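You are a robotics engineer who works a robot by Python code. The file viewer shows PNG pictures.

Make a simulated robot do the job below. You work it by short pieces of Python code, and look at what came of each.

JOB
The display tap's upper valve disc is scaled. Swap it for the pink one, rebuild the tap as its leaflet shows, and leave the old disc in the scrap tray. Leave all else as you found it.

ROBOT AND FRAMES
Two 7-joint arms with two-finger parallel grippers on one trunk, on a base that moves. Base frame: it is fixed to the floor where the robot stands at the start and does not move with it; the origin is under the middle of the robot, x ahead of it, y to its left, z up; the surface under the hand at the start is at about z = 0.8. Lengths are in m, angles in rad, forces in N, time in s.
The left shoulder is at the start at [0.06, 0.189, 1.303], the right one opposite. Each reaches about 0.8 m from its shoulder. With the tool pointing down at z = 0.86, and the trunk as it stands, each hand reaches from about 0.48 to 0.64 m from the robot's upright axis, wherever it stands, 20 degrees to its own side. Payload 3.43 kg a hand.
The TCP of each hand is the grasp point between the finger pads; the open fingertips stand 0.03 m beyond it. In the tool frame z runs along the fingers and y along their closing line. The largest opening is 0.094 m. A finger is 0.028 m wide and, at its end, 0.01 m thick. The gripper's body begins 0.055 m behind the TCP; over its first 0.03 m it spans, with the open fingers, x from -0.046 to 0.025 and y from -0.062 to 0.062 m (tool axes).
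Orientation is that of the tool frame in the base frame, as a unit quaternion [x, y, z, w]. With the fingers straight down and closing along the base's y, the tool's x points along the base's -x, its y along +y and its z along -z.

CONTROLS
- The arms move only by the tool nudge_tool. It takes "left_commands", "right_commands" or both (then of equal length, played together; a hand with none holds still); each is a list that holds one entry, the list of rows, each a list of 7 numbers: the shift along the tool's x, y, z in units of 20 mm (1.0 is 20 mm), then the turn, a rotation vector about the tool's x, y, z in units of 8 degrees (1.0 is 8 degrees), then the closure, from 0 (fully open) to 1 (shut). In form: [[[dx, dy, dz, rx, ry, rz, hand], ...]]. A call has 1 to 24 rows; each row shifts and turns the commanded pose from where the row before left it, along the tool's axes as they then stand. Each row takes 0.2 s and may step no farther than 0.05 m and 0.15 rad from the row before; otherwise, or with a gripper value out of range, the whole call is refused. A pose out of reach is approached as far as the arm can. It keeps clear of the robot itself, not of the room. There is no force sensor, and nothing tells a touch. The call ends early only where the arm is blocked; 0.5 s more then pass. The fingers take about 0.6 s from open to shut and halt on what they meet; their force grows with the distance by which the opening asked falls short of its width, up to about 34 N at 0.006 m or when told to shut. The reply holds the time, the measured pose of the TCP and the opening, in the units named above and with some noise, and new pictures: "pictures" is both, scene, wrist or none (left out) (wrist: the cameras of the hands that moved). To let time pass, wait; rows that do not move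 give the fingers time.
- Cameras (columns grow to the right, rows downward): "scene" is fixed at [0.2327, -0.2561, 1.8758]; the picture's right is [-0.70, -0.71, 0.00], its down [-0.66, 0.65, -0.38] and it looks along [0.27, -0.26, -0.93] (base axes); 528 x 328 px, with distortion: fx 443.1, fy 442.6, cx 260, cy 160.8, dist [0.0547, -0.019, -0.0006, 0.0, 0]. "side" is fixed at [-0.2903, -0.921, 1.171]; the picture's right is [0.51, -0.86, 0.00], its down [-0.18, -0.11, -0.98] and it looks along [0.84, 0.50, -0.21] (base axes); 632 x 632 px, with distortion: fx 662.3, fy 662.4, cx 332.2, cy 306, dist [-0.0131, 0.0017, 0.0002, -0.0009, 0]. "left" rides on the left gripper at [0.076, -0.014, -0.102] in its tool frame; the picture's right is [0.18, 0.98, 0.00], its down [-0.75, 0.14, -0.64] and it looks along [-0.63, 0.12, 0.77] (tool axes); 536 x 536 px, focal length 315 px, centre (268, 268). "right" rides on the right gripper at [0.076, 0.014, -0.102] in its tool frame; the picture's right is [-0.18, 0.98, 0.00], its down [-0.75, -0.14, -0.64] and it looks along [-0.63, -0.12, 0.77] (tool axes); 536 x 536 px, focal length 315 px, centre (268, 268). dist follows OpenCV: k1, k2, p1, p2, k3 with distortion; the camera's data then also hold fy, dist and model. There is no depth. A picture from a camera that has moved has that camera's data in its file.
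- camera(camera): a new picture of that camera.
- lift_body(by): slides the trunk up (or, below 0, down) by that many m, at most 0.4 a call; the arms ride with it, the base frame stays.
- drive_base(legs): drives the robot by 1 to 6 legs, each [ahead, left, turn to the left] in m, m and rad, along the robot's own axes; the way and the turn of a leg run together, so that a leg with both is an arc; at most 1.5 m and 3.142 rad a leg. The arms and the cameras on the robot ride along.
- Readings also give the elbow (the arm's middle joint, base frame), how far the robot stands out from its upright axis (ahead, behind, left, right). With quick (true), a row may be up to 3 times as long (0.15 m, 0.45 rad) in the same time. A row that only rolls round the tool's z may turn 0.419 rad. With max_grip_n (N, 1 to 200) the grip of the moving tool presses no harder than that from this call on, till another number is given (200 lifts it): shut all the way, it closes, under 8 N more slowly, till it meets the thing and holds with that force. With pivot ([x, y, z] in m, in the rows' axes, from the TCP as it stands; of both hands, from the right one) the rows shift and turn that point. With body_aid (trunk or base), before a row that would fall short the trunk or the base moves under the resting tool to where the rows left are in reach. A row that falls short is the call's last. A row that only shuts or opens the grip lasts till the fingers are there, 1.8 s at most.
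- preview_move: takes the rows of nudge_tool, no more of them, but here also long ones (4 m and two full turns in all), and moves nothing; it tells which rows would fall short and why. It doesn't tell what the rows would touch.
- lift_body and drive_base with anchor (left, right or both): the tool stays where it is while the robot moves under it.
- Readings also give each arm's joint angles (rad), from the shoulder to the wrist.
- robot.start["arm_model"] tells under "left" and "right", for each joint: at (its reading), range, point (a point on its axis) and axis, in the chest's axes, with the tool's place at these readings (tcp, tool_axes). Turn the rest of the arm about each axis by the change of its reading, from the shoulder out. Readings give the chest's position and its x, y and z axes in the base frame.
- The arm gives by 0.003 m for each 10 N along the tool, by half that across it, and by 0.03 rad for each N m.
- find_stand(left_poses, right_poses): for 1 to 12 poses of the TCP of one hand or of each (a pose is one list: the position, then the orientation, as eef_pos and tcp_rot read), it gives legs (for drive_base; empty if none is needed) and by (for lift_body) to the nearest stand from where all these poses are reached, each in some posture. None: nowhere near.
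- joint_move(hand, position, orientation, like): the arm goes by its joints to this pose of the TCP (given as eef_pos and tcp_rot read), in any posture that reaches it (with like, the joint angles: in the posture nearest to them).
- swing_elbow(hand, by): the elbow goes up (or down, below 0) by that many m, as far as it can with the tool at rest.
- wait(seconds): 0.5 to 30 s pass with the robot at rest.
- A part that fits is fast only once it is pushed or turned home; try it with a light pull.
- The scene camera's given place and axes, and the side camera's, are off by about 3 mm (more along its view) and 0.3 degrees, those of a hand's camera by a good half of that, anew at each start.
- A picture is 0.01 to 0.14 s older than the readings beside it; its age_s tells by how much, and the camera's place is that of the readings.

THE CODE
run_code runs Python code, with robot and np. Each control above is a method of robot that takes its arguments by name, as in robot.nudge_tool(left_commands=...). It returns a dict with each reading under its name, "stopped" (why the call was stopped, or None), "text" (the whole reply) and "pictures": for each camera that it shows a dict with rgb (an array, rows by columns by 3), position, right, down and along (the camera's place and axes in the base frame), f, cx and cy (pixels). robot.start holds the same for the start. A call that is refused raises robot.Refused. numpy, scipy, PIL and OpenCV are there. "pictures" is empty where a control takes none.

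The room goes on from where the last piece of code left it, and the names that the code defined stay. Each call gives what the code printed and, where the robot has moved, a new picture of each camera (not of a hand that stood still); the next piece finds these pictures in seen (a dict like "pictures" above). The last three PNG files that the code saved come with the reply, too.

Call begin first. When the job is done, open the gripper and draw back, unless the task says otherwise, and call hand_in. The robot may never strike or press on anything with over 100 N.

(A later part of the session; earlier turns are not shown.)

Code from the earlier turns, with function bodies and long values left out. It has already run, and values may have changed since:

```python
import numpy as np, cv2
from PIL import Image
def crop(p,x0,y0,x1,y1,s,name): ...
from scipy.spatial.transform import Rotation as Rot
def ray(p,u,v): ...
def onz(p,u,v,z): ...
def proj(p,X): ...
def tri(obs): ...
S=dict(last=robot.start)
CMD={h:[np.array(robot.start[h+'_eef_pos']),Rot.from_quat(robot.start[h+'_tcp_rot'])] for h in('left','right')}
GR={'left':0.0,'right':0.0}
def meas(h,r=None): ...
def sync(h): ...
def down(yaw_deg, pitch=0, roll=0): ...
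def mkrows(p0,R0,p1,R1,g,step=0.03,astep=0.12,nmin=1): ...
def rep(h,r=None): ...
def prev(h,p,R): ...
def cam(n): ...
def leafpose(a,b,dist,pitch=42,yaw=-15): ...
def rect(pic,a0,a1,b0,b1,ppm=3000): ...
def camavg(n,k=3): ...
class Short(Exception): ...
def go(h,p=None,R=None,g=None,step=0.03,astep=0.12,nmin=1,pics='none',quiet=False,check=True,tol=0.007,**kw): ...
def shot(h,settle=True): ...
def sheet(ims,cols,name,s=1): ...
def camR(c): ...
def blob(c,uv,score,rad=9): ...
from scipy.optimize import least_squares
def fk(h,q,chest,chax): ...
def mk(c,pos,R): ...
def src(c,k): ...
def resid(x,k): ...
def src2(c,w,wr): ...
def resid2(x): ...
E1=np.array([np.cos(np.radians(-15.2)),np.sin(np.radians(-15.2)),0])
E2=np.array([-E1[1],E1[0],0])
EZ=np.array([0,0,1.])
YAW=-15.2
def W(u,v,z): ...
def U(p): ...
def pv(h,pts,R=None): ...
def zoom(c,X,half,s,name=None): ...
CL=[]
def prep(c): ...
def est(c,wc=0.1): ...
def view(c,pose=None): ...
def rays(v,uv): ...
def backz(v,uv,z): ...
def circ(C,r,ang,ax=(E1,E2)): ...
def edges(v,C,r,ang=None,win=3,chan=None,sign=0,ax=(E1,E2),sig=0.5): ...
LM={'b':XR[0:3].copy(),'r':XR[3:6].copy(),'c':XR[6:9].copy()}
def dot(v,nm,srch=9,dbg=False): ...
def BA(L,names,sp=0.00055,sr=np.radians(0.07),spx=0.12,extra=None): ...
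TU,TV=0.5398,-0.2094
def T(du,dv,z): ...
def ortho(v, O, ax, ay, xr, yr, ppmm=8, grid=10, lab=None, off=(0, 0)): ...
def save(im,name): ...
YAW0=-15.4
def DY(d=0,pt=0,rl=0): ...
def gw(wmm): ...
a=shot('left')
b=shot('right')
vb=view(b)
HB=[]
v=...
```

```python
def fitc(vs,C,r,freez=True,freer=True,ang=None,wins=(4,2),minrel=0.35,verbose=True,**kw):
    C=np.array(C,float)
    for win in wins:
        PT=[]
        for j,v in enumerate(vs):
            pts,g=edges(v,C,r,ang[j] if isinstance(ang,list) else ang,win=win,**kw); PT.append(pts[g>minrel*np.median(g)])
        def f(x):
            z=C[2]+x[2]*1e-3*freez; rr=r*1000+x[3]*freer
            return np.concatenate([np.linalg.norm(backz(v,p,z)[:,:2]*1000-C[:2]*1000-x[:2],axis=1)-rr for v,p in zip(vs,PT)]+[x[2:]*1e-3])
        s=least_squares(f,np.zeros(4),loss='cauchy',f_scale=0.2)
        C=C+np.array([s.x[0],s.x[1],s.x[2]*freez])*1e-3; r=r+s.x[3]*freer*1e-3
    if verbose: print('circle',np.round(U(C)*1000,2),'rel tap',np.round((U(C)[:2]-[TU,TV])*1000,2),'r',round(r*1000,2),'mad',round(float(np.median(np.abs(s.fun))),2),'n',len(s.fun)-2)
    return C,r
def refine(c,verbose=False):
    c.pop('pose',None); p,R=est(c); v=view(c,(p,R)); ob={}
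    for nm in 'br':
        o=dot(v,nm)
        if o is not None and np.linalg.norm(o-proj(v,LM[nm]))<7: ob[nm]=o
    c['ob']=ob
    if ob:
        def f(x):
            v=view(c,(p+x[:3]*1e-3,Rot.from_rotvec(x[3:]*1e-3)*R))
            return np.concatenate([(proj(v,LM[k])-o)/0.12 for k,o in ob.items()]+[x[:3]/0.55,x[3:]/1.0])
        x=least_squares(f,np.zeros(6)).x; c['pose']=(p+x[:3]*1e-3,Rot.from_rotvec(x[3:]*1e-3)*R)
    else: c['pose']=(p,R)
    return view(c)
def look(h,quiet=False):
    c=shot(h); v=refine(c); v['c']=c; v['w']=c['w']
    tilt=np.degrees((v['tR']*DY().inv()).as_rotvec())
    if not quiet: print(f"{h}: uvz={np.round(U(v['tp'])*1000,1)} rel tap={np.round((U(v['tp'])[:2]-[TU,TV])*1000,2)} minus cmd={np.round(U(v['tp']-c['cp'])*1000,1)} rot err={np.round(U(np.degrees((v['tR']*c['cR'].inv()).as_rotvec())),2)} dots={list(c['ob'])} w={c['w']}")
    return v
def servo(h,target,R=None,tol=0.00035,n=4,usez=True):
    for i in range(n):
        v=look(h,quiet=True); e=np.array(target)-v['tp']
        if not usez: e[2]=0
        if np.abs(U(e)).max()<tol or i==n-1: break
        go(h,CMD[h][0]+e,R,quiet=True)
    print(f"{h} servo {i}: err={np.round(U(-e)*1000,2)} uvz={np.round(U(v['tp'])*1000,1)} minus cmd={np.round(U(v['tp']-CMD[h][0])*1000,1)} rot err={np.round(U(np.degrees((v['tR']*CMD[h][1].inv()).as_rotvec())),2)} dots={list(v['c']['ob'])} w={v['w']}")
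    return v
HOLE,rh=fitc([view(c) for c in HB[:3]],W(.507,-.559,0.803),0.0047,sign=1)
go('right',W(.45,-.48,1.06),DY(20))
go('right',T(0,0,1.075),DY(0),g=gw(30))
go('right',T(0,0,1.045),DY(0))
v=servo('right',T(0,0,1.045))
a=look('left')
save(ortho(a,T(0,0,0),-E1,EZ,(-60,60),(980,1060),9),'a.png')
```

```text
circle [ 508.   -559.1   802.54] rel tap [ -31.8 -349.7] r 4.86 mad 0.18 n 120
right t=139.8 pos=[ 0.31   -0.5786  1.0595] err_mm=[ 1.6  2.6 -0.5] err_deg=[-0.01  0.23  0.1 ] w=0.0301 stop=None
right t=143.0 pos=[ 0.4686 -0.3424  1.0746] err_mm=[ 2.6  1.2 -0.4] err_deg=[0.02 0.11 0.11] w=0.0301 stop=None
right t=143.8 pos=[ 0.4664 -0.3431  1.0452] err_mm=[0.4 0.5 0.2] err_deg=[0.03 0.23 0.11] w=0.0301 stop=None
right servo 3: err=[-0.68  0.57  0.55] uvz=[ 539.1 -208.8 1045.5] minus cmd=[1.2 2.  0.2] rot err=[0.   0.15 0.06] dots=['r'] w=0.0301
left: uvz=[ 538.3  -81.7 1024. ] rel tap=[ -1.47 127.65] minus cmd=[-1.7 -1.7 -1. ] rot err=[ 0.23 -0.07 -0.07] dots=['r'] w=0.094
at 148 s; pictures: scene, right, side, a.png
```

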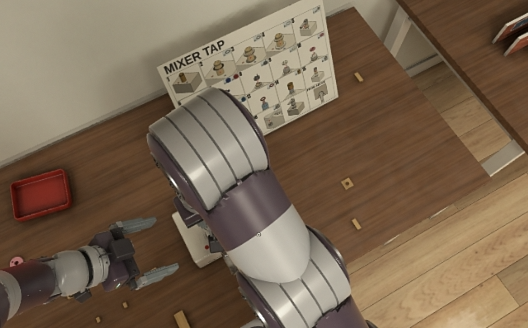

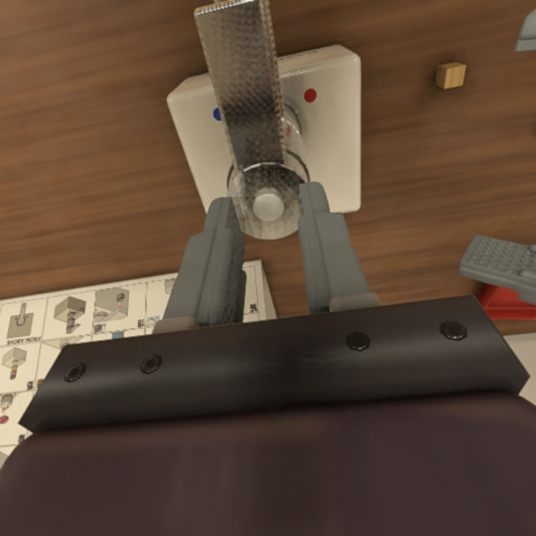

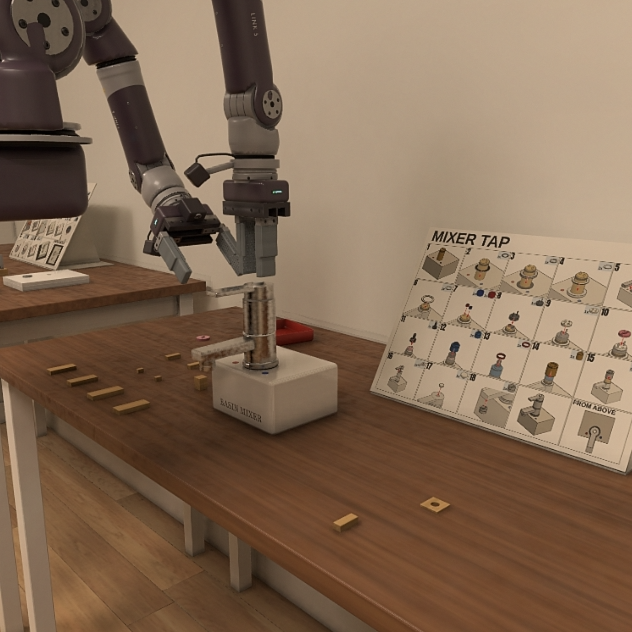

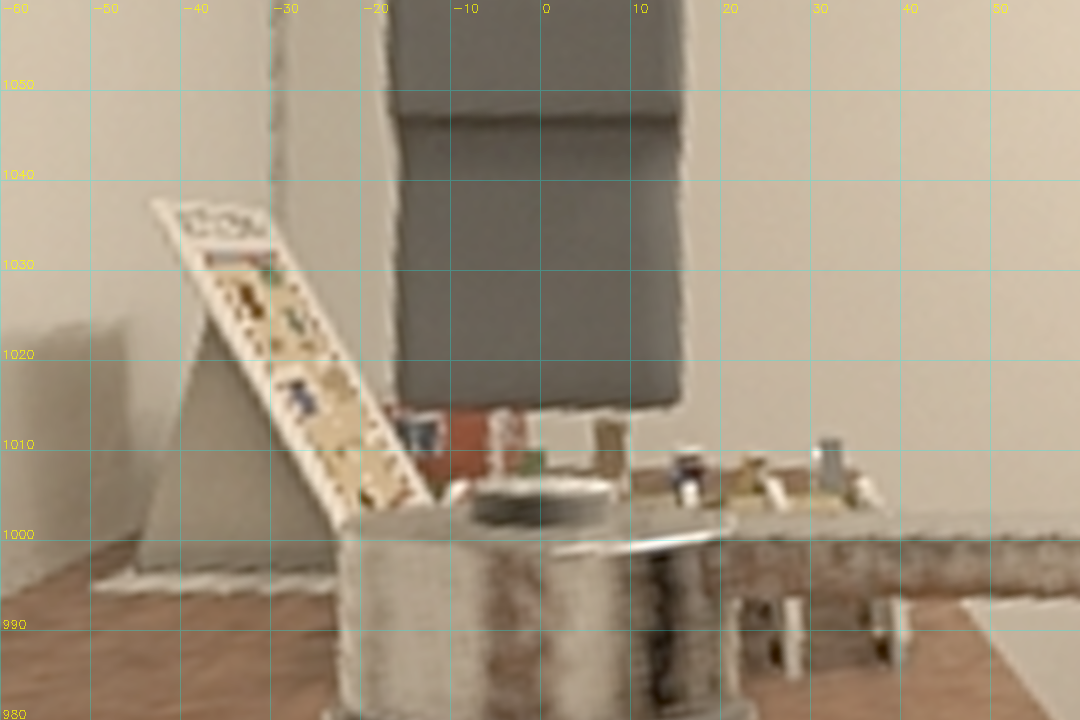

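```python
def capobs(v):
    C=LM['c'].copy()
    C,r=fitc([v],C,0.008,freez=False,verbose=False,wins=(3,2),sign=-1)
    return proj(v,C)
def precise(c,ob):
    p,R=est(c)
    def f(x):
        v=view(c,(p+x[:3]*1e-3,Rot.from_rotvec(x[3:]*1e-3)*R))
        return np.concatenate([(proj(v,LM[k])-o)/0.12 for k,o in ob.items()]+[x[:3]/0.55,x[3:]/1.0])
    x=least_squares(f,np.zeros(6)).x; return p+x[:3]*1e-3
base=CMD['right'][0].copy()
seq=[(0,0,0),(0,0,0),(.5,0,0),(1,0,0),(1.5,0,0),(2,0,0),(1.5,0,0),(1,0,0),(.5,0,0),(0,0,0),(0,.5,0),(0,1,0),(0,1.5,0),(0,2,0),(0,1.5,0),(0,1,0),(0,.5,0),(0,0,0),(0,0,1),(0,0,2),(0,0,4),(0,0,2),(0,0,1),(0,0,0)]
for d in seq:
    go('right',base+W(*d)*1e-3,quiet=True); v=look('right',True); c=v['c']
    ob=dict(c['ob']); ob['c']=capobs(v); p=precise(c,ob)
    print(d,'true',np.round(U(p-base)*1000,2),'eef',np.round(U(c['p']-base)*1000,1),'fk',np.round(U(c['fp']-base)*1000,1),c['q'],c['chest'][2],np.round(ob['c'],1))
```

```text
(0, 0, 0) true [1.22 2.09 0.22] eef [-0.1  1.3  0.2] fk [-1.1  2.7  0.9] [-0.145  0.81  -0.103  2.241  0.002  0.194  0.152] 1.3019 [267.9 207.4]
(0, 0, 0) true [1.21 2.07 0.25] eef [-0.1  1.3  0.2] fk [-1.1  2.8  0.9] [-0.145  0.81  -0.103  2.241  0.002  0.194  0.152] 1.3019 [267.9 207.4]
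(0.5, 0, 0) true [1.22 2.08 0.24] eef [-0.1  1.3  0.2] fk [-1.1  2.8  0.9] [-0.145  0.81  -0.103  2.241  0.002  0.194  0.152] 1.3019 [267.9 207.4]
(1, 0, 0) true [2.29 1.95 0.45] eef [2.8 2.4 0.9] fk [-0.1  2.2  1. ] [-0.143  0.812 -0.105  2.238  0.     0.197  0.15 ] 1.3019 [267.8 205.3]
(1.5, 0, 0) true [2.32 1.95 0.38] eef [2.8 2.4 0.9] fk [-0.   2.1  1. ] [-0.143  0.812 -0.105  2.238  0.     0.197  0.15 ] 1.3019 [267.8 205.3]
(2, 0, 0) true [3.29 1.9  0.69] eef [3.2 1.7 1. ] fk [0.9 2.3 1.3] [-0.143  0.812 -0.105  2.234  0.     0.201  0.15 ] 1.3019 [267.5 203.3]
(1.5, 0, 0) true [ 2.77  0.92 -0.16] eef [ 2.6  1.2 -0.2] fk [-0.   1.2  0.4] [-0.14   0.813 -0.103  2.236  0.     0.197  0.148] 1.3019 [269.6 204.7]
(1, 0, 0) true [ 1.86  1.38 -0.75] eef [ 1.1  0.7 -1. ] fk [-1.   1.3 -0.2] [-0.141  0.813 -0.101  2.238  0.     0.194  0.15 ] 1.3019 [269.1 207.1]
(0.5, 0, 0) true [ 1.87  1.38 -0.75] eef [ 1.1  0.7 -1. ] fk [-1.   1.4 -0.2] [-0.141  0.813 -0.101  2.238  0.002  0.194  0.148] 1.3019 [269.1 207. ]
(0, 0, 0) true [ 0.98  1.82 -0.44] eef [ 0.5  0.2 -1.3] fk [-2.1  1.9  0.1] [-0.143  0.81  -0.099  2.241  0.     0.192  0.152] 1.3019 [268.5 208.4]
(0, 0.5, 0) true [ 0.95  1.76 -0.52] eef [ 0.4  0.2 -1.4] fk [-2.1  2.   0.1] [-0.143  0.81  -0.099  2.241  0.002  0.192  0.15 ] 1.3019 [268.6 208.5]
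(0, 1, 0) true [ 1.48  3.08 -0.03] eef [ 2.   3.2 -0.3] fk [-0.9  3.4  0.8] [-0.147  0.81  -0.101  2.238  0.002  0.195  0.154] 1.3019 [265.9 207.5]
(0, 1.5, 0) true [ 1.48  3.09 -0.02] eef [ 2.   3.3 -0.3] fk [-0.8  3.5  0.8] [-0.147  0.81  -0.101  2.238  0.002  0.195  0.154] 1.3019 [265.9 207.5]
(0, 2, 0) true [1.69 3.53 0.02] eef [ 2.2  3.7 -0.1] fk [-0.8  3.7  0.8] [-0.148  0.81  -0.101  2.238  0.002  0.195  0.155] 1.3019 [265.  207.2]
(0, 1.5, 0) true [1.67 3.53 0.02] eef [ 2.2  3.7 -0.1] fk [-0.8  3.8  0.8] [-0.148  0.81  -0.101  2.238  0.002  0.195  0.155] 1.3019 [265.  207.3]
(0, 1, 0) true [1.4  3.01 0.22] eef [1.9 3.2 0.1] fk [-1.2  3.4  0.7] [-0.147  0.81  -0.101  2.239  0.002  0.195  0.154] 1.3019 [266.1 207.4]
(0, 0.5, 0) true [1.41 3.03 0.23] eef [1.9 3.2 0.1] fk [-1.2  3.4  0.7] [-0.147  0.81  -0.101  2.239  0.002  0.195  0.154] 1.3019 [266.  207.4]
(0, 0, 0) true [0.99 2.36 0.12] eef [0.  2.2 0.9] fk [-2.   2.5  0.7] [-0.145  0.808 -0.099  2.241  0.002  0.194  0.152] 1.3019 [267.5 208. ]
(0, 0, 1) true [1.59 1.41 1.29] eef [2.7 1.  1.5] fk [-0.3  1.5  2. ] [-0.141  0.806 -0.101  2.239  0.     0.197  0.15 ] 1.3019 [269.1 205.5]
(0, 0, 2) true [2.11 0.43 1.49] eef [1.2 1.3 1.2] fk [-0.7  1.1  2. ] [-0.14   0.806 -0.101  2.239  0.     0.199  0.147] 1.3019 [270.8 204.1]
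(0, 0, 4) true [1.39 1.24 3.78] eef [1.5 1.6 4.4] fk [-1.1  1.3  4.4] [-0.141  0.799 -0.103  2.243  0.     0.204  0.148] 1.3019 [269.5 203.4]
(0, 0, 2) true [1.14 1.26 1.51] eef [1.8 2.4 1.8] fk [-1.7  1.2  1.7] [-0.141  0.805 -0.099  2.241  0.     0.197  0.148] 1.3019 [269.6 206.1]
(0, 0, 1) true [1.39 1.61 0.61] eef [0.2 1.5 0.5] fk [-0.8  2.1  1.6] [-0.143  0.806 -0.099  2.239  0.002  0.195  0.15 ] 1.3019 [268.8 206.6]
(0, 0, 0) true [1.41 1.61 0.54] eef [0.3 1.5 0.5] fk [-0.7  2.1  1.6] [-0.143  0.806 -0.099  2.239  0.002  0.195  0.15 ] 1.3019 [268.7 206.6]
at 170 s; pictures: scene, side
```

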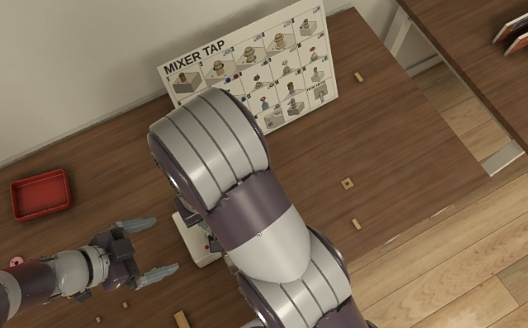

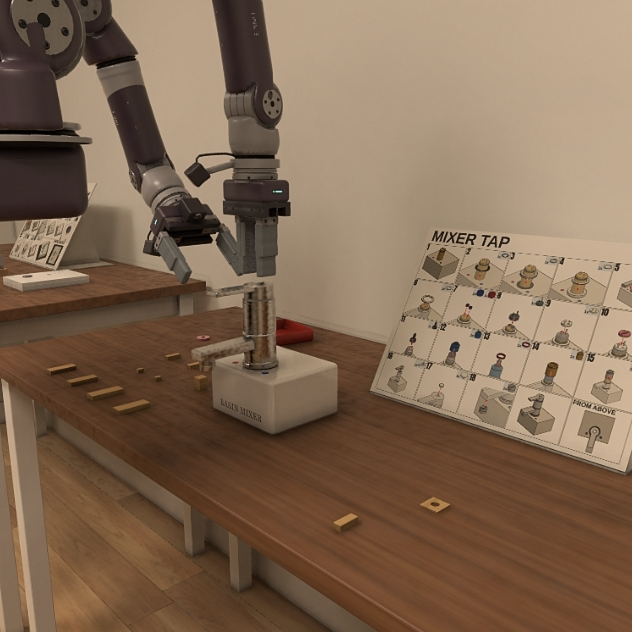

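```python
def servo(h,target,R=None,tol=0.0004,tolz=0.0005,n=6,usez=True,fn=None):
    for i in range(n):
        v=look(h,quiet=True); e=np.array(target)-(v['tp'] if fn is None else fn(v))
        if not usez: e[2]=0
        eu=np.abs(U(e))
        if (np.hypot(*eu[:2])<tol and eu[2]<tolz) or i==n-1: break
        go(h,CMD[h][0]+e*(1.0 if i==0 else 0.8),R,quiet=True)
    print(f"{h} servo {i}: err={np.round(U(-e)*1000,2)} uvz={np.round(U(v['tp'])*1000,1)} minus cmd={np.round(U(v['tp']-CMD[h][0])*1000,1)} rot err={np.round(U(np.degrees((v['tR']*CMD[h][1].inv()).as_rotvec())),2)} dots={list(v['c']['ob'])} w={v['w']}")
    return v
def mv(h,du=0,dv=0,dz=0,**kw):
    kw.setdefault('quiet',True); return go(h,CMD[h][0]+W(du,dv,dz)*1e-3,**kw)
INIT=dict(left=a,right=v,side=cam('side'),scene=robot.start['pictures']['scene'])
mv('right',0,0,-11,step=0.004,g=gw(24))
v=servo('right',T(0,0,1.0325))
a=look('left')
save(ortho(a,T(0,0,0),-E1,EZ,(-40,40),(985,1025),14,grid=5),'a.png')
zoom(v,LM['c'],70,6,'b.png')
```

```text
right servo 5: err=[-0.08  0.19  0.23] uvz=[ 539.7 -209.2 1032.7] minus cmd=[1.3 1.3 0.7] rot err=[0.04 0.2  0.01] dots=['r'] w=0.0239
left: uvz=[ 538.5  -81.7 1023.9] rel tap=[ -1.31 127.67] minus cmd=[-1.5 -1.7 -1.1] rot err=[ 0.23 -0.01 -0.09] dots=['r'] w=0.094
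at 177 s; pictures: scene, right, side, a.png, b.png
```

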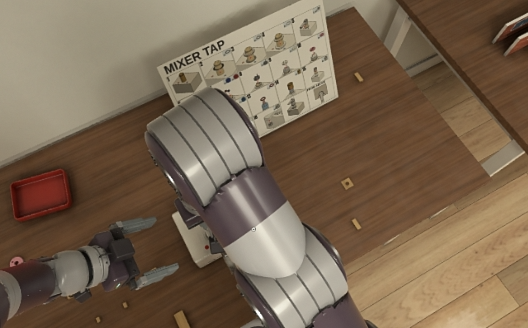

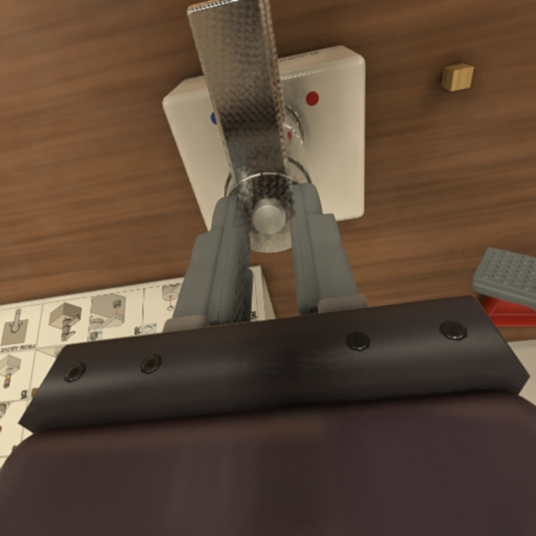

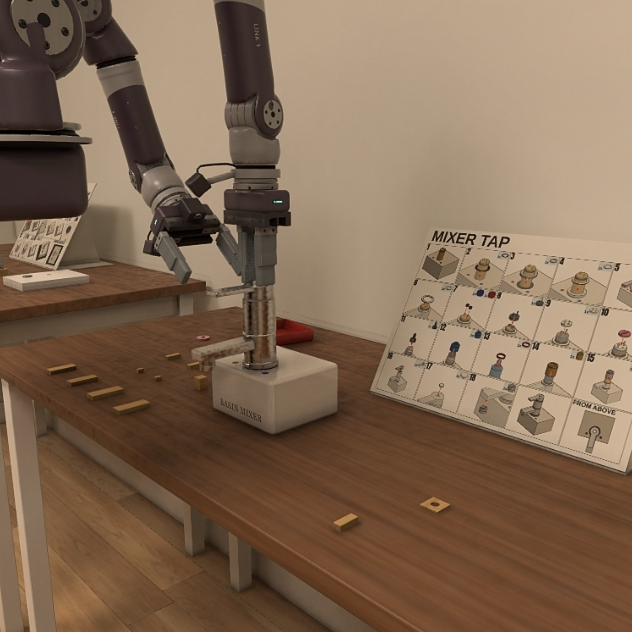

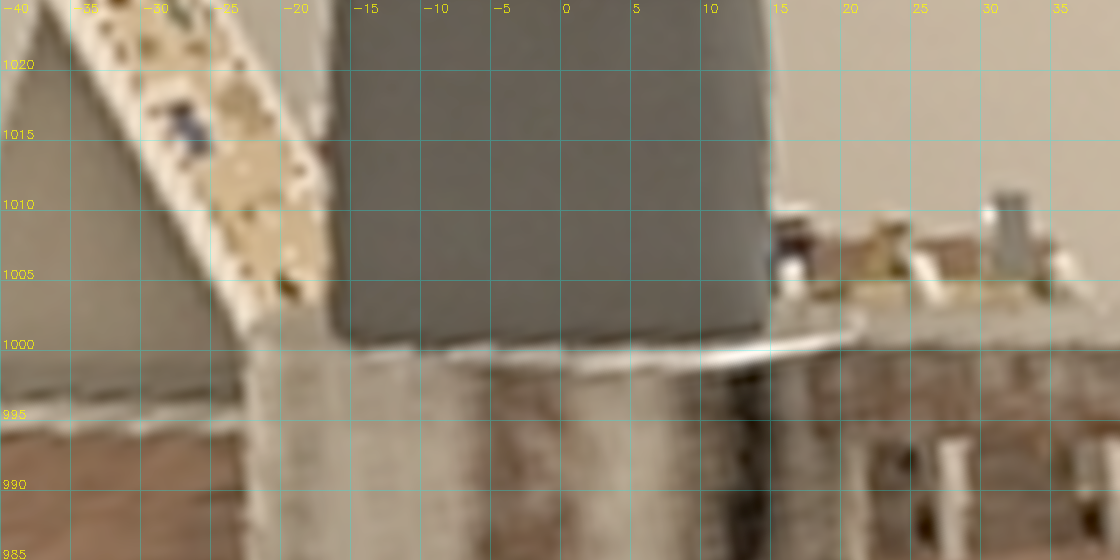

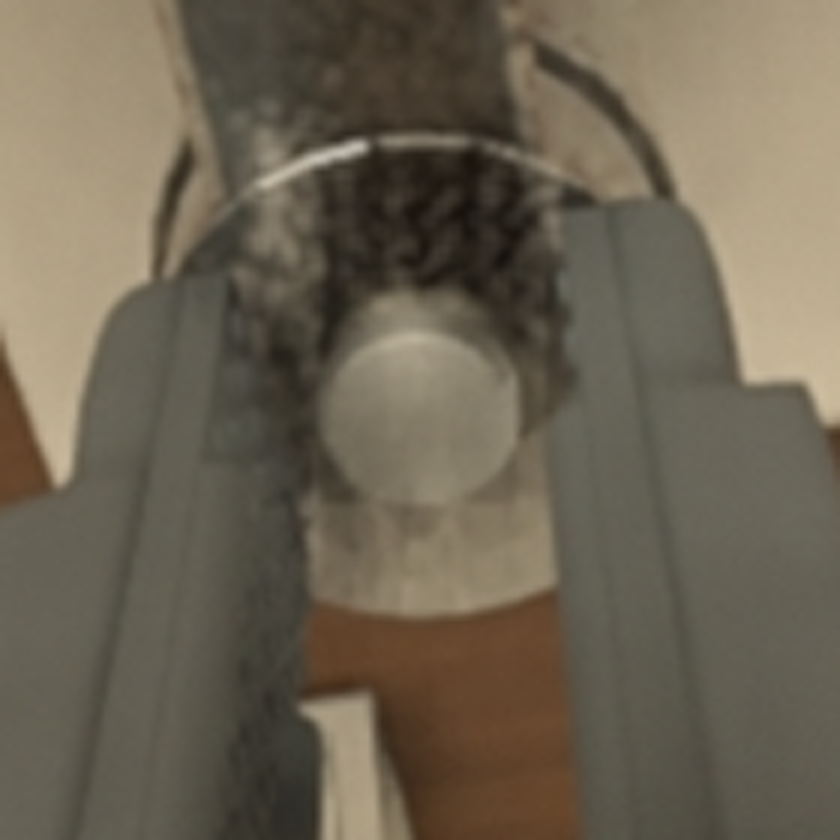

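```python
def grip(h,g=1.0,force=None,n=2):
    GR[h]=g; kw={} if force is None else dict(max_grip_n=force)
    r=robot.nudge_tool(**{h+'_commands':[[[0,0,0,0,0,0,g]]*n]},pictures='none',**kw); S['last']=r
    if r['stopped']: print(r['text'])
    return r[h+'_gripper_width']
mv('right',0,0,-0.9)
v=look('right')
print(grip('right',1.0,18,4))
v0=look('right'); REC={'cap':v0}
for dz in(2,2):
    mv('right',0,0,dz); v=look('right')
a=look('left',True)
save(ortho(a,T(0,0,0),-E1,EZ,(-40,40),(985,1025),14,grid=5),'a.png')
sheet([zoom(v0,LM['c'],60,6),zoom(v,LM['c'],60,6)],2,'b.png')
```

```text
right: uvz=[ 539.9 -209.  1032.3] rel tap=[0.06 0.38] minus cmd=[1.4 1.5 1.2] rot err=[ 0.03  0.2  -0.03] dots=['r'] w=0.0239
0.0142
right: uvz=[ 539.9 -208.4 1031.2] rel tap=[0.11 1.05] minus cmd=[1.5 2.2 0.1] rot err=[-0.06  0.32 -0.03] dots=['r'] w=0.0142
right: uvz=[ 540.4 -209.3 1032.8] rel tap=[0.63 0.07] minus cmd=[ 2.   1.2 -0.3] rot err=[-0.06  0.34 -0.03] dots=['r'] w=0.0142
right: uvz=[ 540.1 -209.9 1034.8] rel tap=[ 0.27 -0.45] minus cmd=[ 1.6  0.7 -0.3] rot err=[-0.04  0.29 -0.08] dots=['r'] w=0.0142
at 182 s; pictures: scene, right, side, a.png, b.png
```

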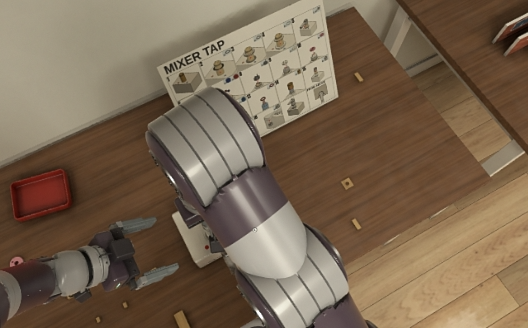

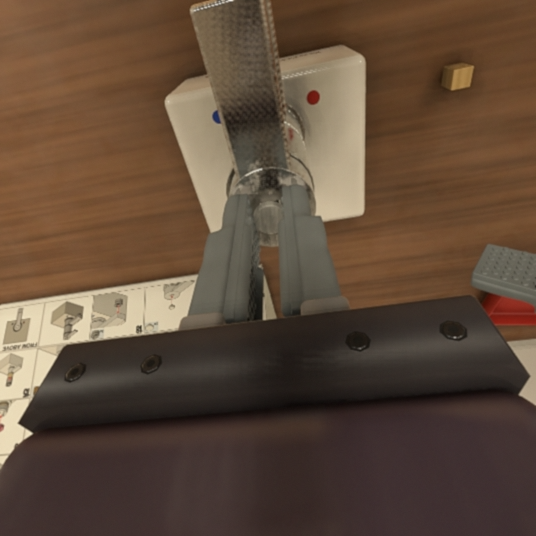

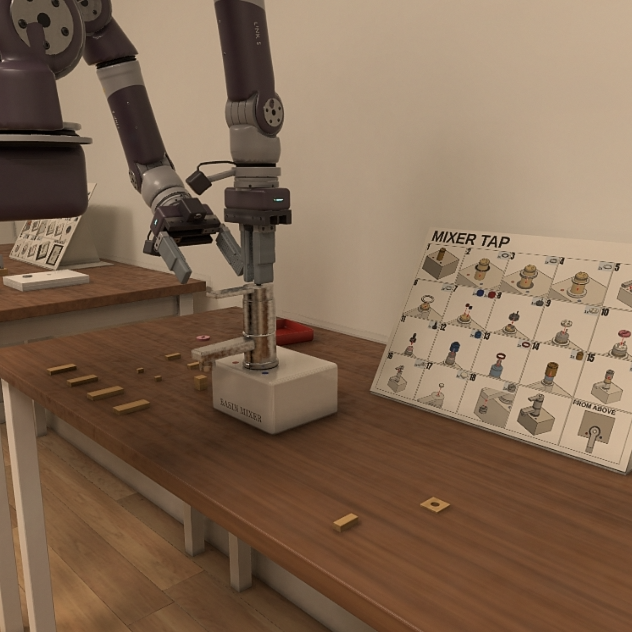

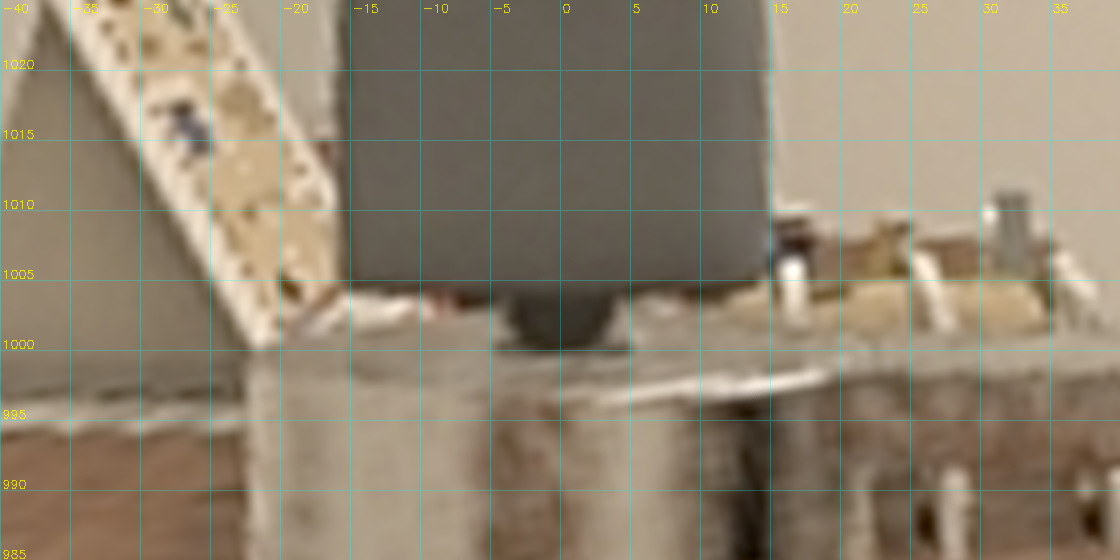

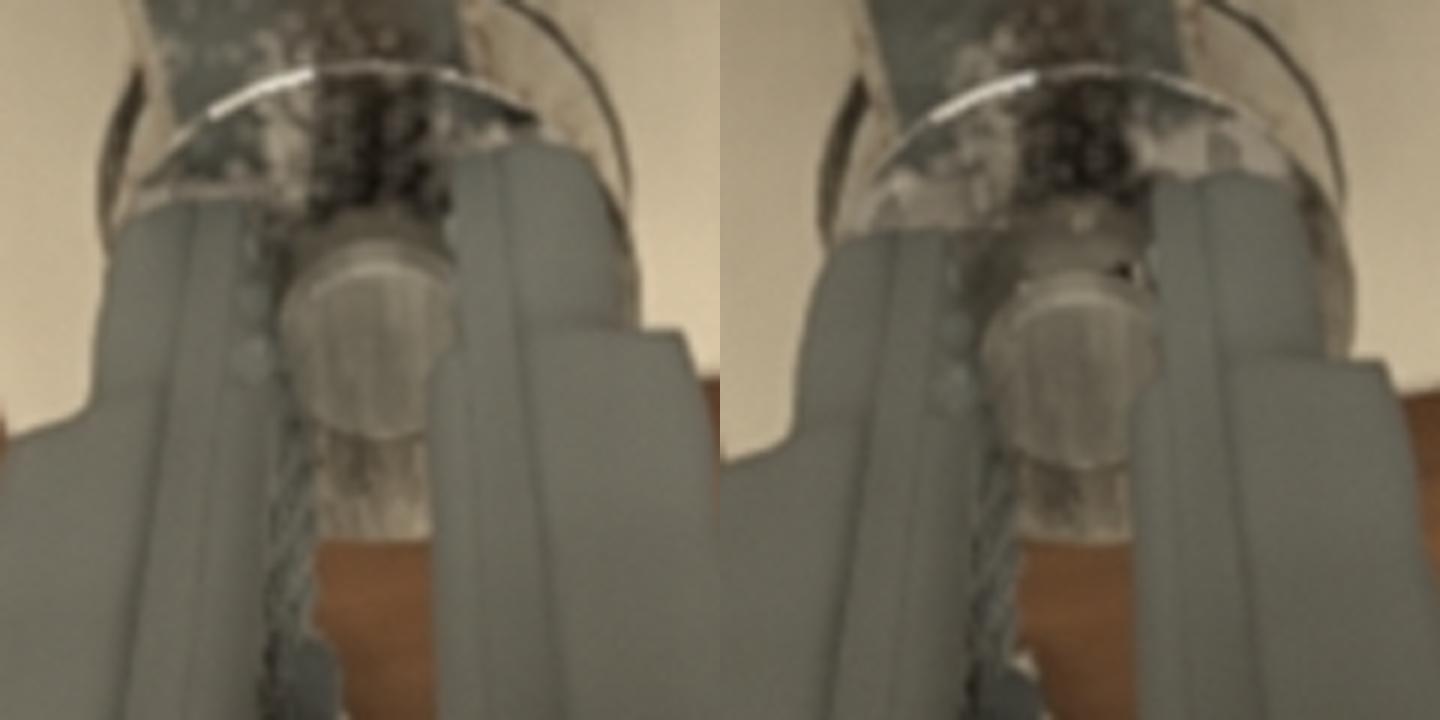

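```python
sheet([ortho(x,T(0,0,0),-E1,EZ,(-35,75),(870,1025),7,grid=10) for x in (INIT['left'],a)],2,'a.png')
s2=cam('side')
sheet([zoom(x,T(-0.02,0,0.95),60,6) for x in (robot.start['pictures']['side'],s2)],2,'b.png')
```

```text
at 182 s; pictures: a.png, b.png
```

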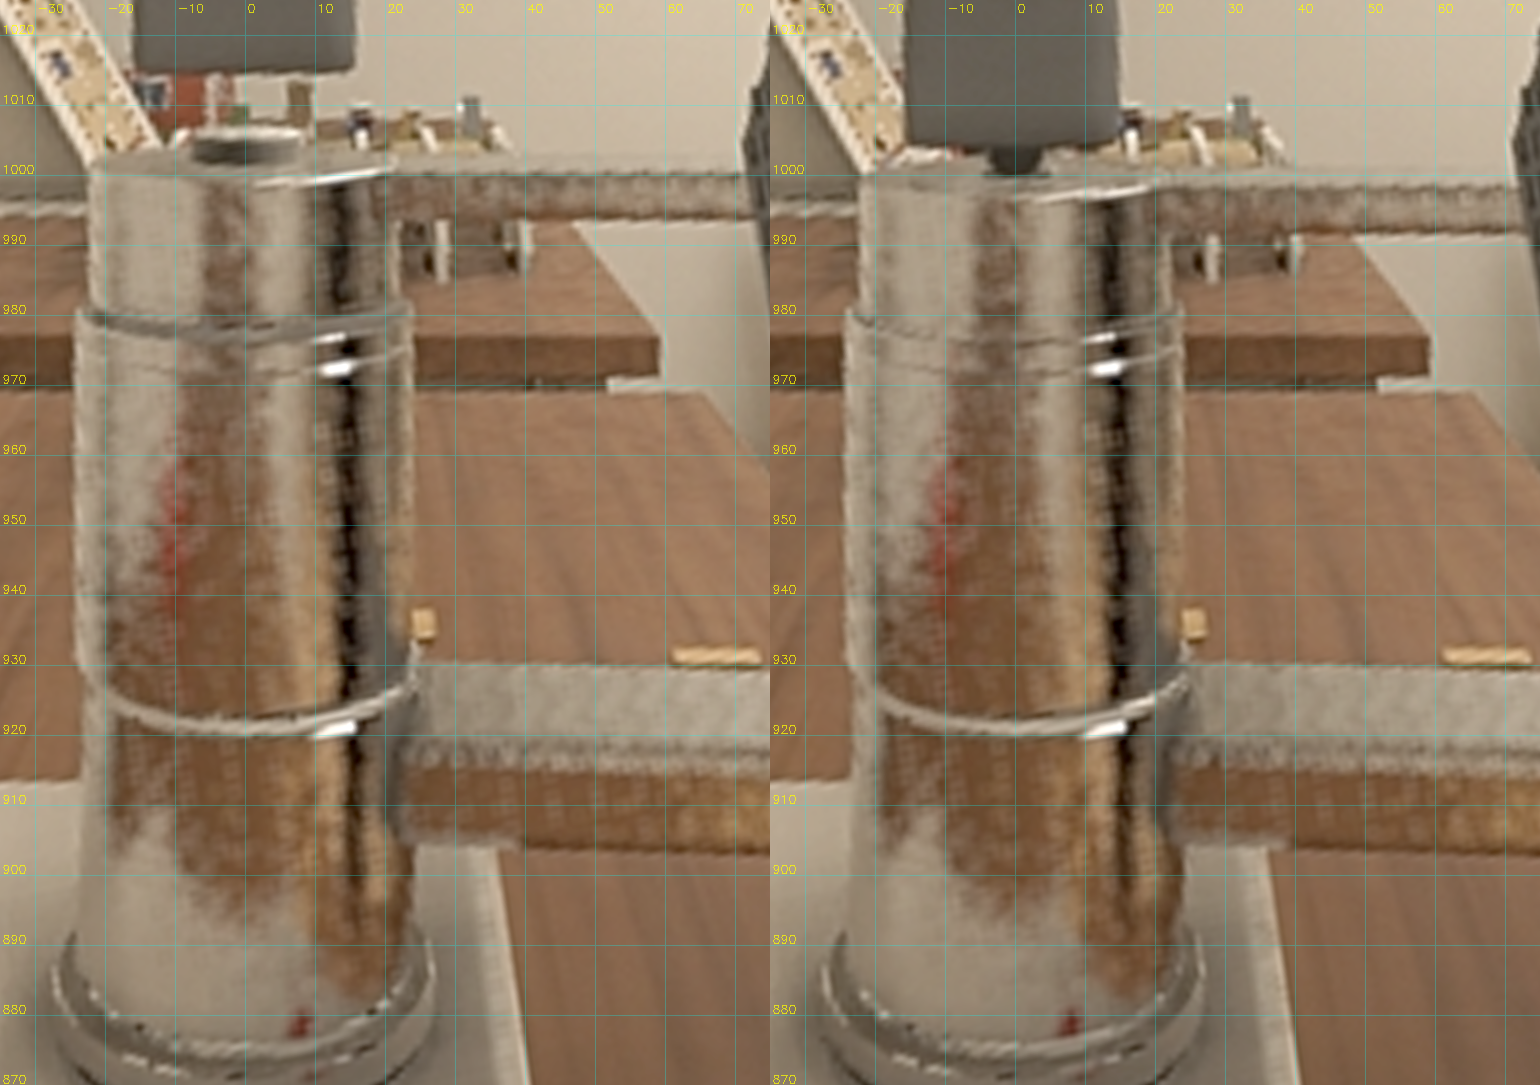

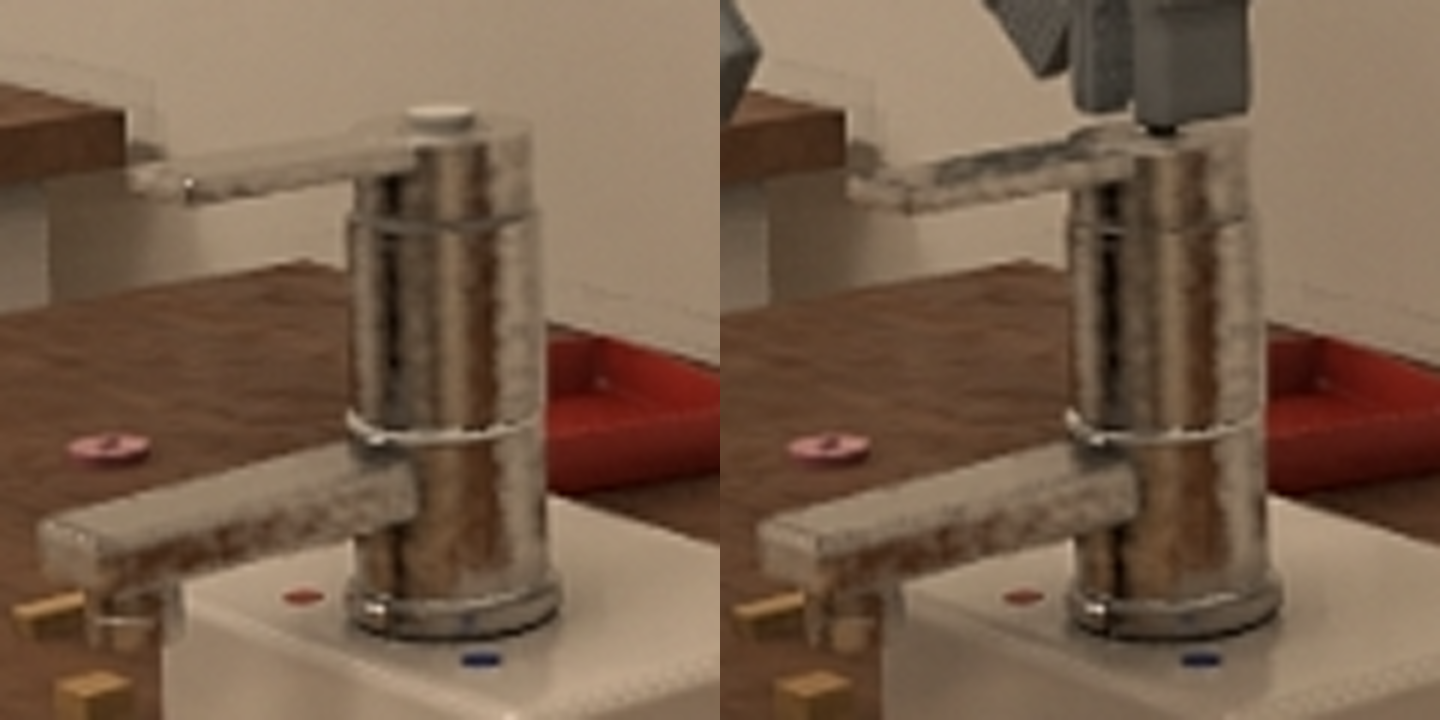

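```python
mv('right',0,0,10,step=0.005)
v=look('right'); a=look('left',True)
save(ortho(a,T(0,0,0),-E1,EZ,(-40,40),(985,1025),14,grid=5),'a.png')
mv('right',15,0,15)
v=look('right')
save(ortho(v,T(0,0,1.000),-E2,E1,(-30,30),(-30,30),14,grid=5),'b.png'); LEVHOLE=v
```

```text
right: uvz=[ 539.9 -208.6 1044.2] rel tap=[0.12 0.76] minus cmd=[ 1.5  1.9 -0.9] rot err=[-0.06  0.26  0.02] dots=['r'] w=0.0142
right: uvz=[ 554.7 -207.2 1058.3] rel tap=[14.92  2.18] minus cmd=[ 1.3  3.3 -1.8] rot err=[-0.09  0.33 -0.08] dots=['r'] w=0.0142
at 185 s; pictures: scene, right, side, a.png, b.png
```

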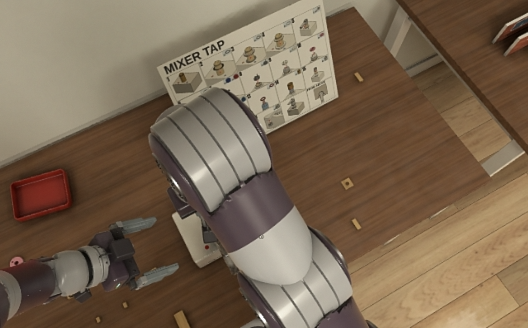

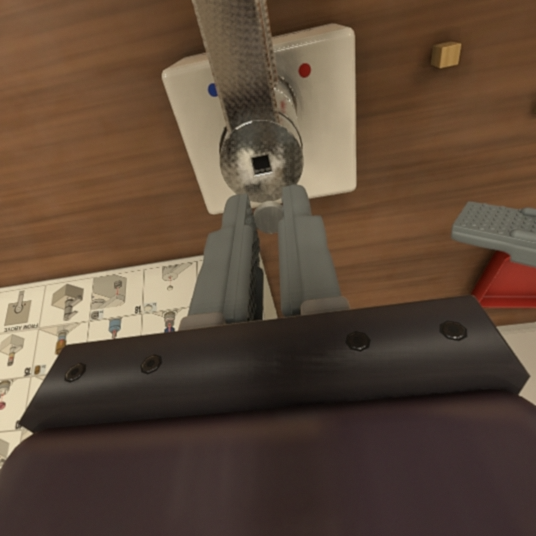

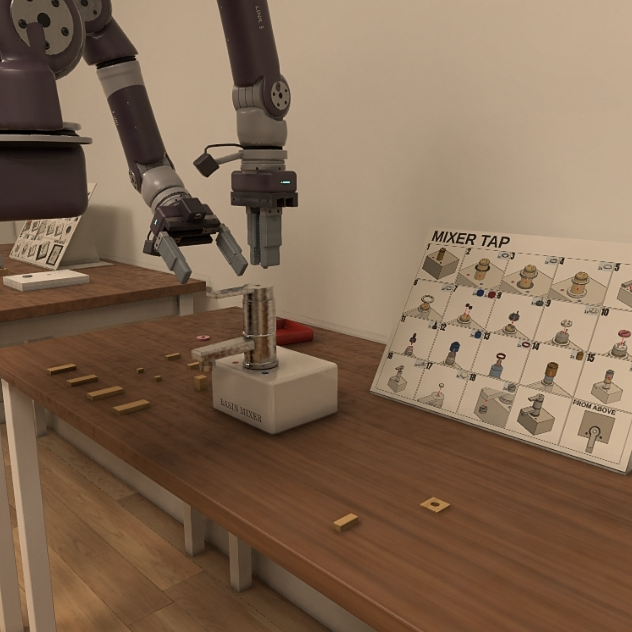

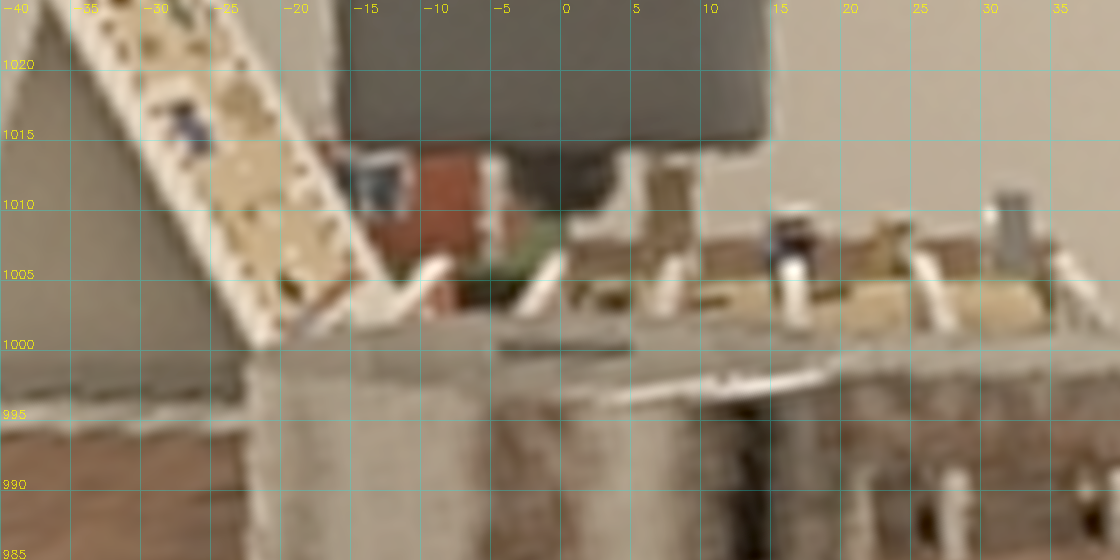

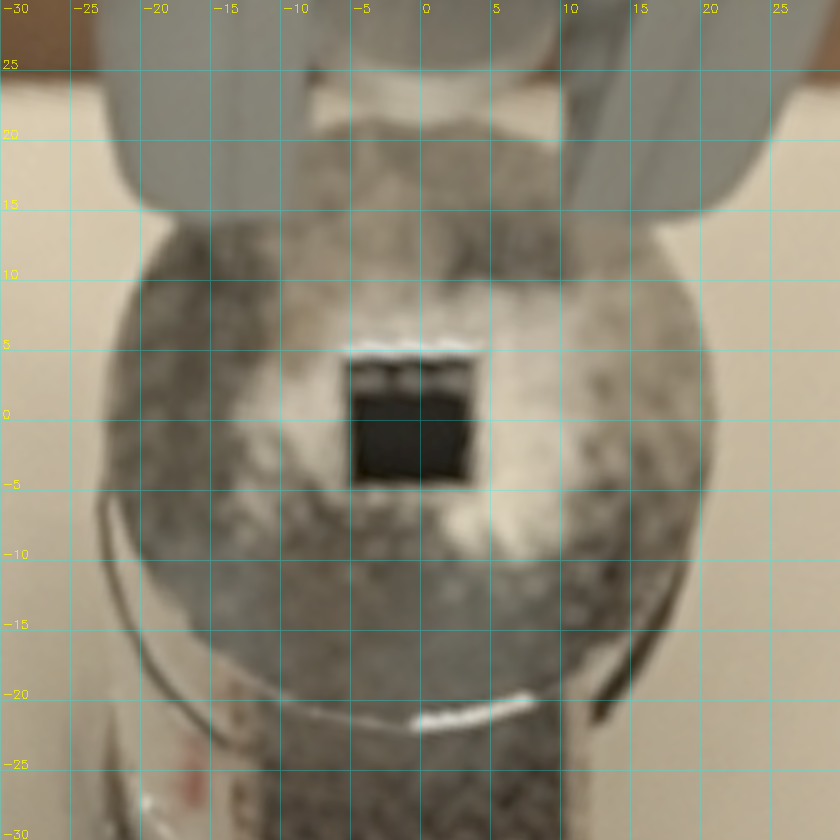

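```python
go('right',W(.52,-.40,1.06),quiet=True)
go('right',HOLE*[1,1,0]+[0,0,0.88],quiet=True)
go('right',HOLE*[1,1,0]+[0,0,0.845],step=0.01,quiet=True)
v=servo('right',HOLE*[1,1,0]+[0,0,0.843])
save(ortho(v,HOLE,-E2,E1,(-25,25),(-25,25),14,grid=5),'a.png')
zoom(cam('side'),HOLE+[0,0,0.01],30,12,'b.png')
```

```text
right servo 5: err=[-0.4  -0.19  0.65] uvz=[ 507.6 -559.3  843.6] minus cmd=[0.1 1.3 1. ] rot err=[0.1  0.14 0.06] dots=[] w=0.0142
at 196 s; pictures: scene, right, side, a.png, b.png
```

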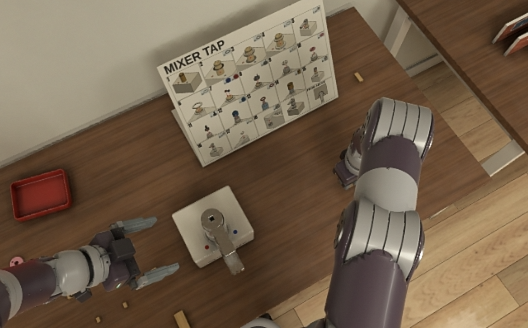

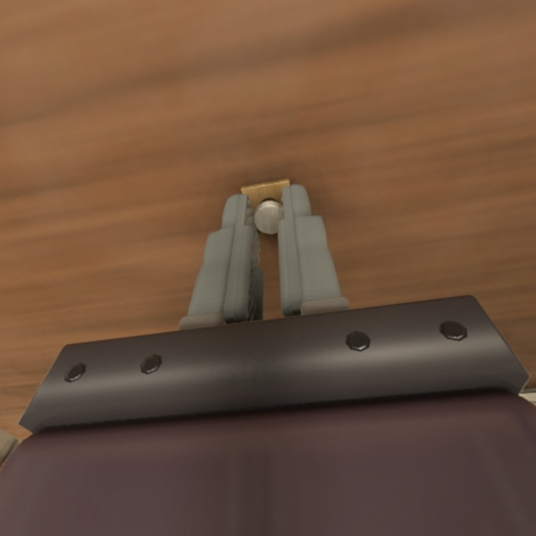

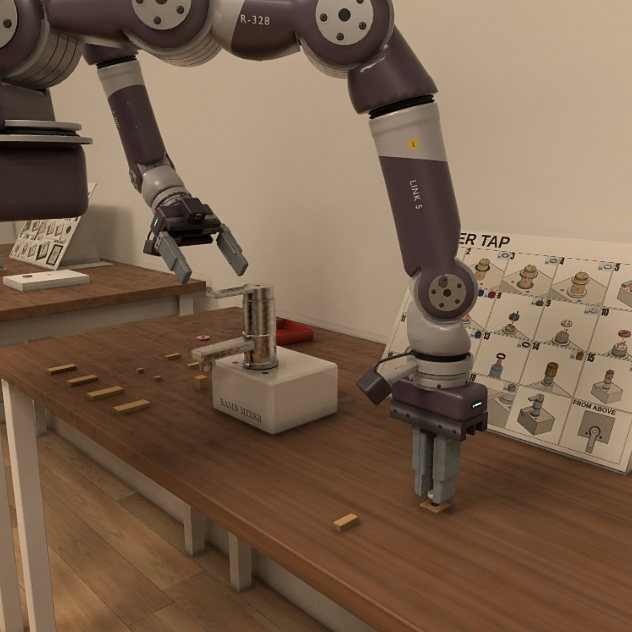

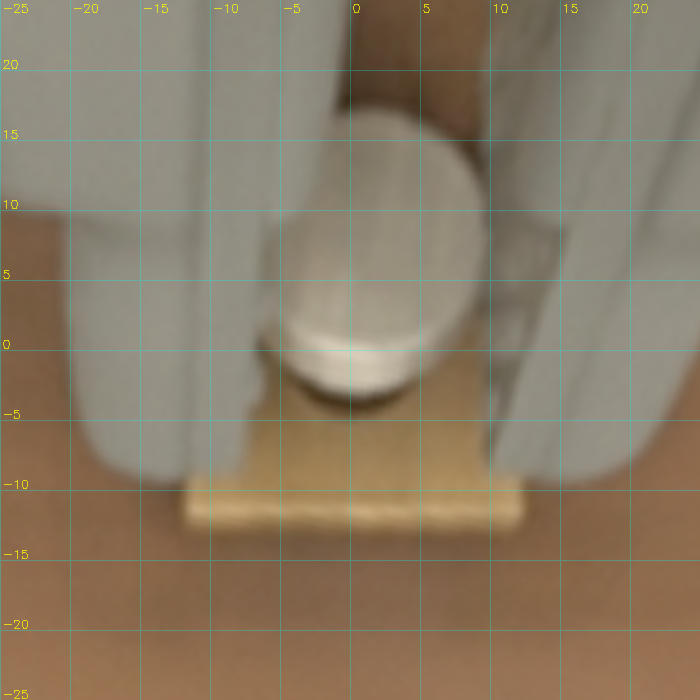

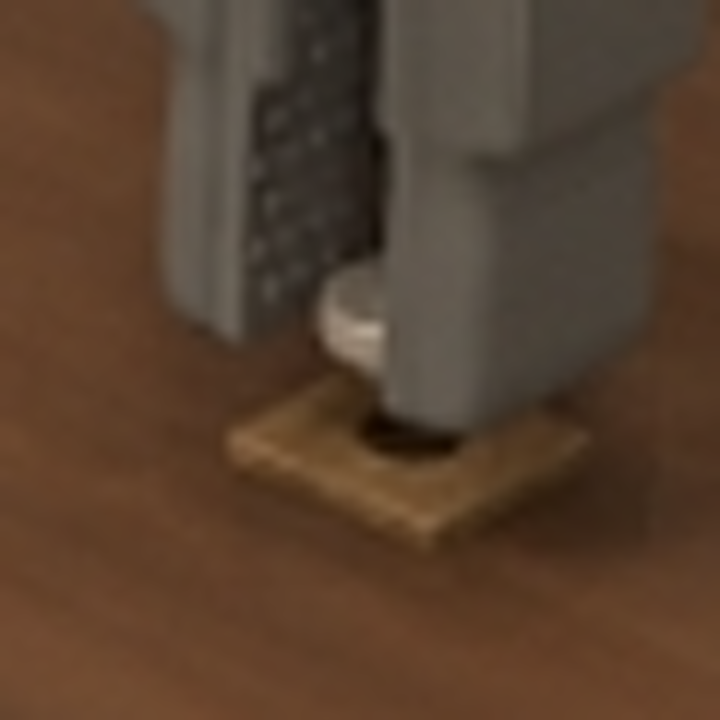

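```python
ims=[]
for dz in(-5,-3,-1.5,-1.5):
    mv('right',0,0,dz,step=0.003); v=look('right'); ims.append(ortho(v,HOLE,-E2,E1,(-25,25),(-20,20),8,grid=5))
sheet(ims,4,'a.png')
zoom(cam('side'),HOLE+[0,0,0.01],30,12,'b.png')
```

```text
right: uvz=[ 508.  -559.5  836.7] rel tap=[ -31.84 -350.07] minus cmd=[ 0.5  1.1 -0.9] rot err=[0.08 0.09 0.02] dots=[] w=0.0142
right: uvz=[ 507.4 -559.9  835. ] rel tap=[ -32.36 -350.51] minus cmd=[-0.1  0.7  0.4] rot err=[0.07 0.12 0.02] dots=[] w=0.0142
right: uvz=[ 507.4 -559.8  834.8] rel tap=[ -32.4  -350.36] minus cmd=[-0.1  0.8  1.7] rot err=[0.09 0.12 0.03] dots=[] w=0.0142
right: uvz=[ 507.5 -559.6  834.5] rel tap=[ -32.32 -350.23] minus cmd=[-0.   1.   2.9] rot err=[ 0.02 -0.    0.05] dots=[] w=0.0142
at 200 s; pictures: scene, right, side, a.png, b.png
```

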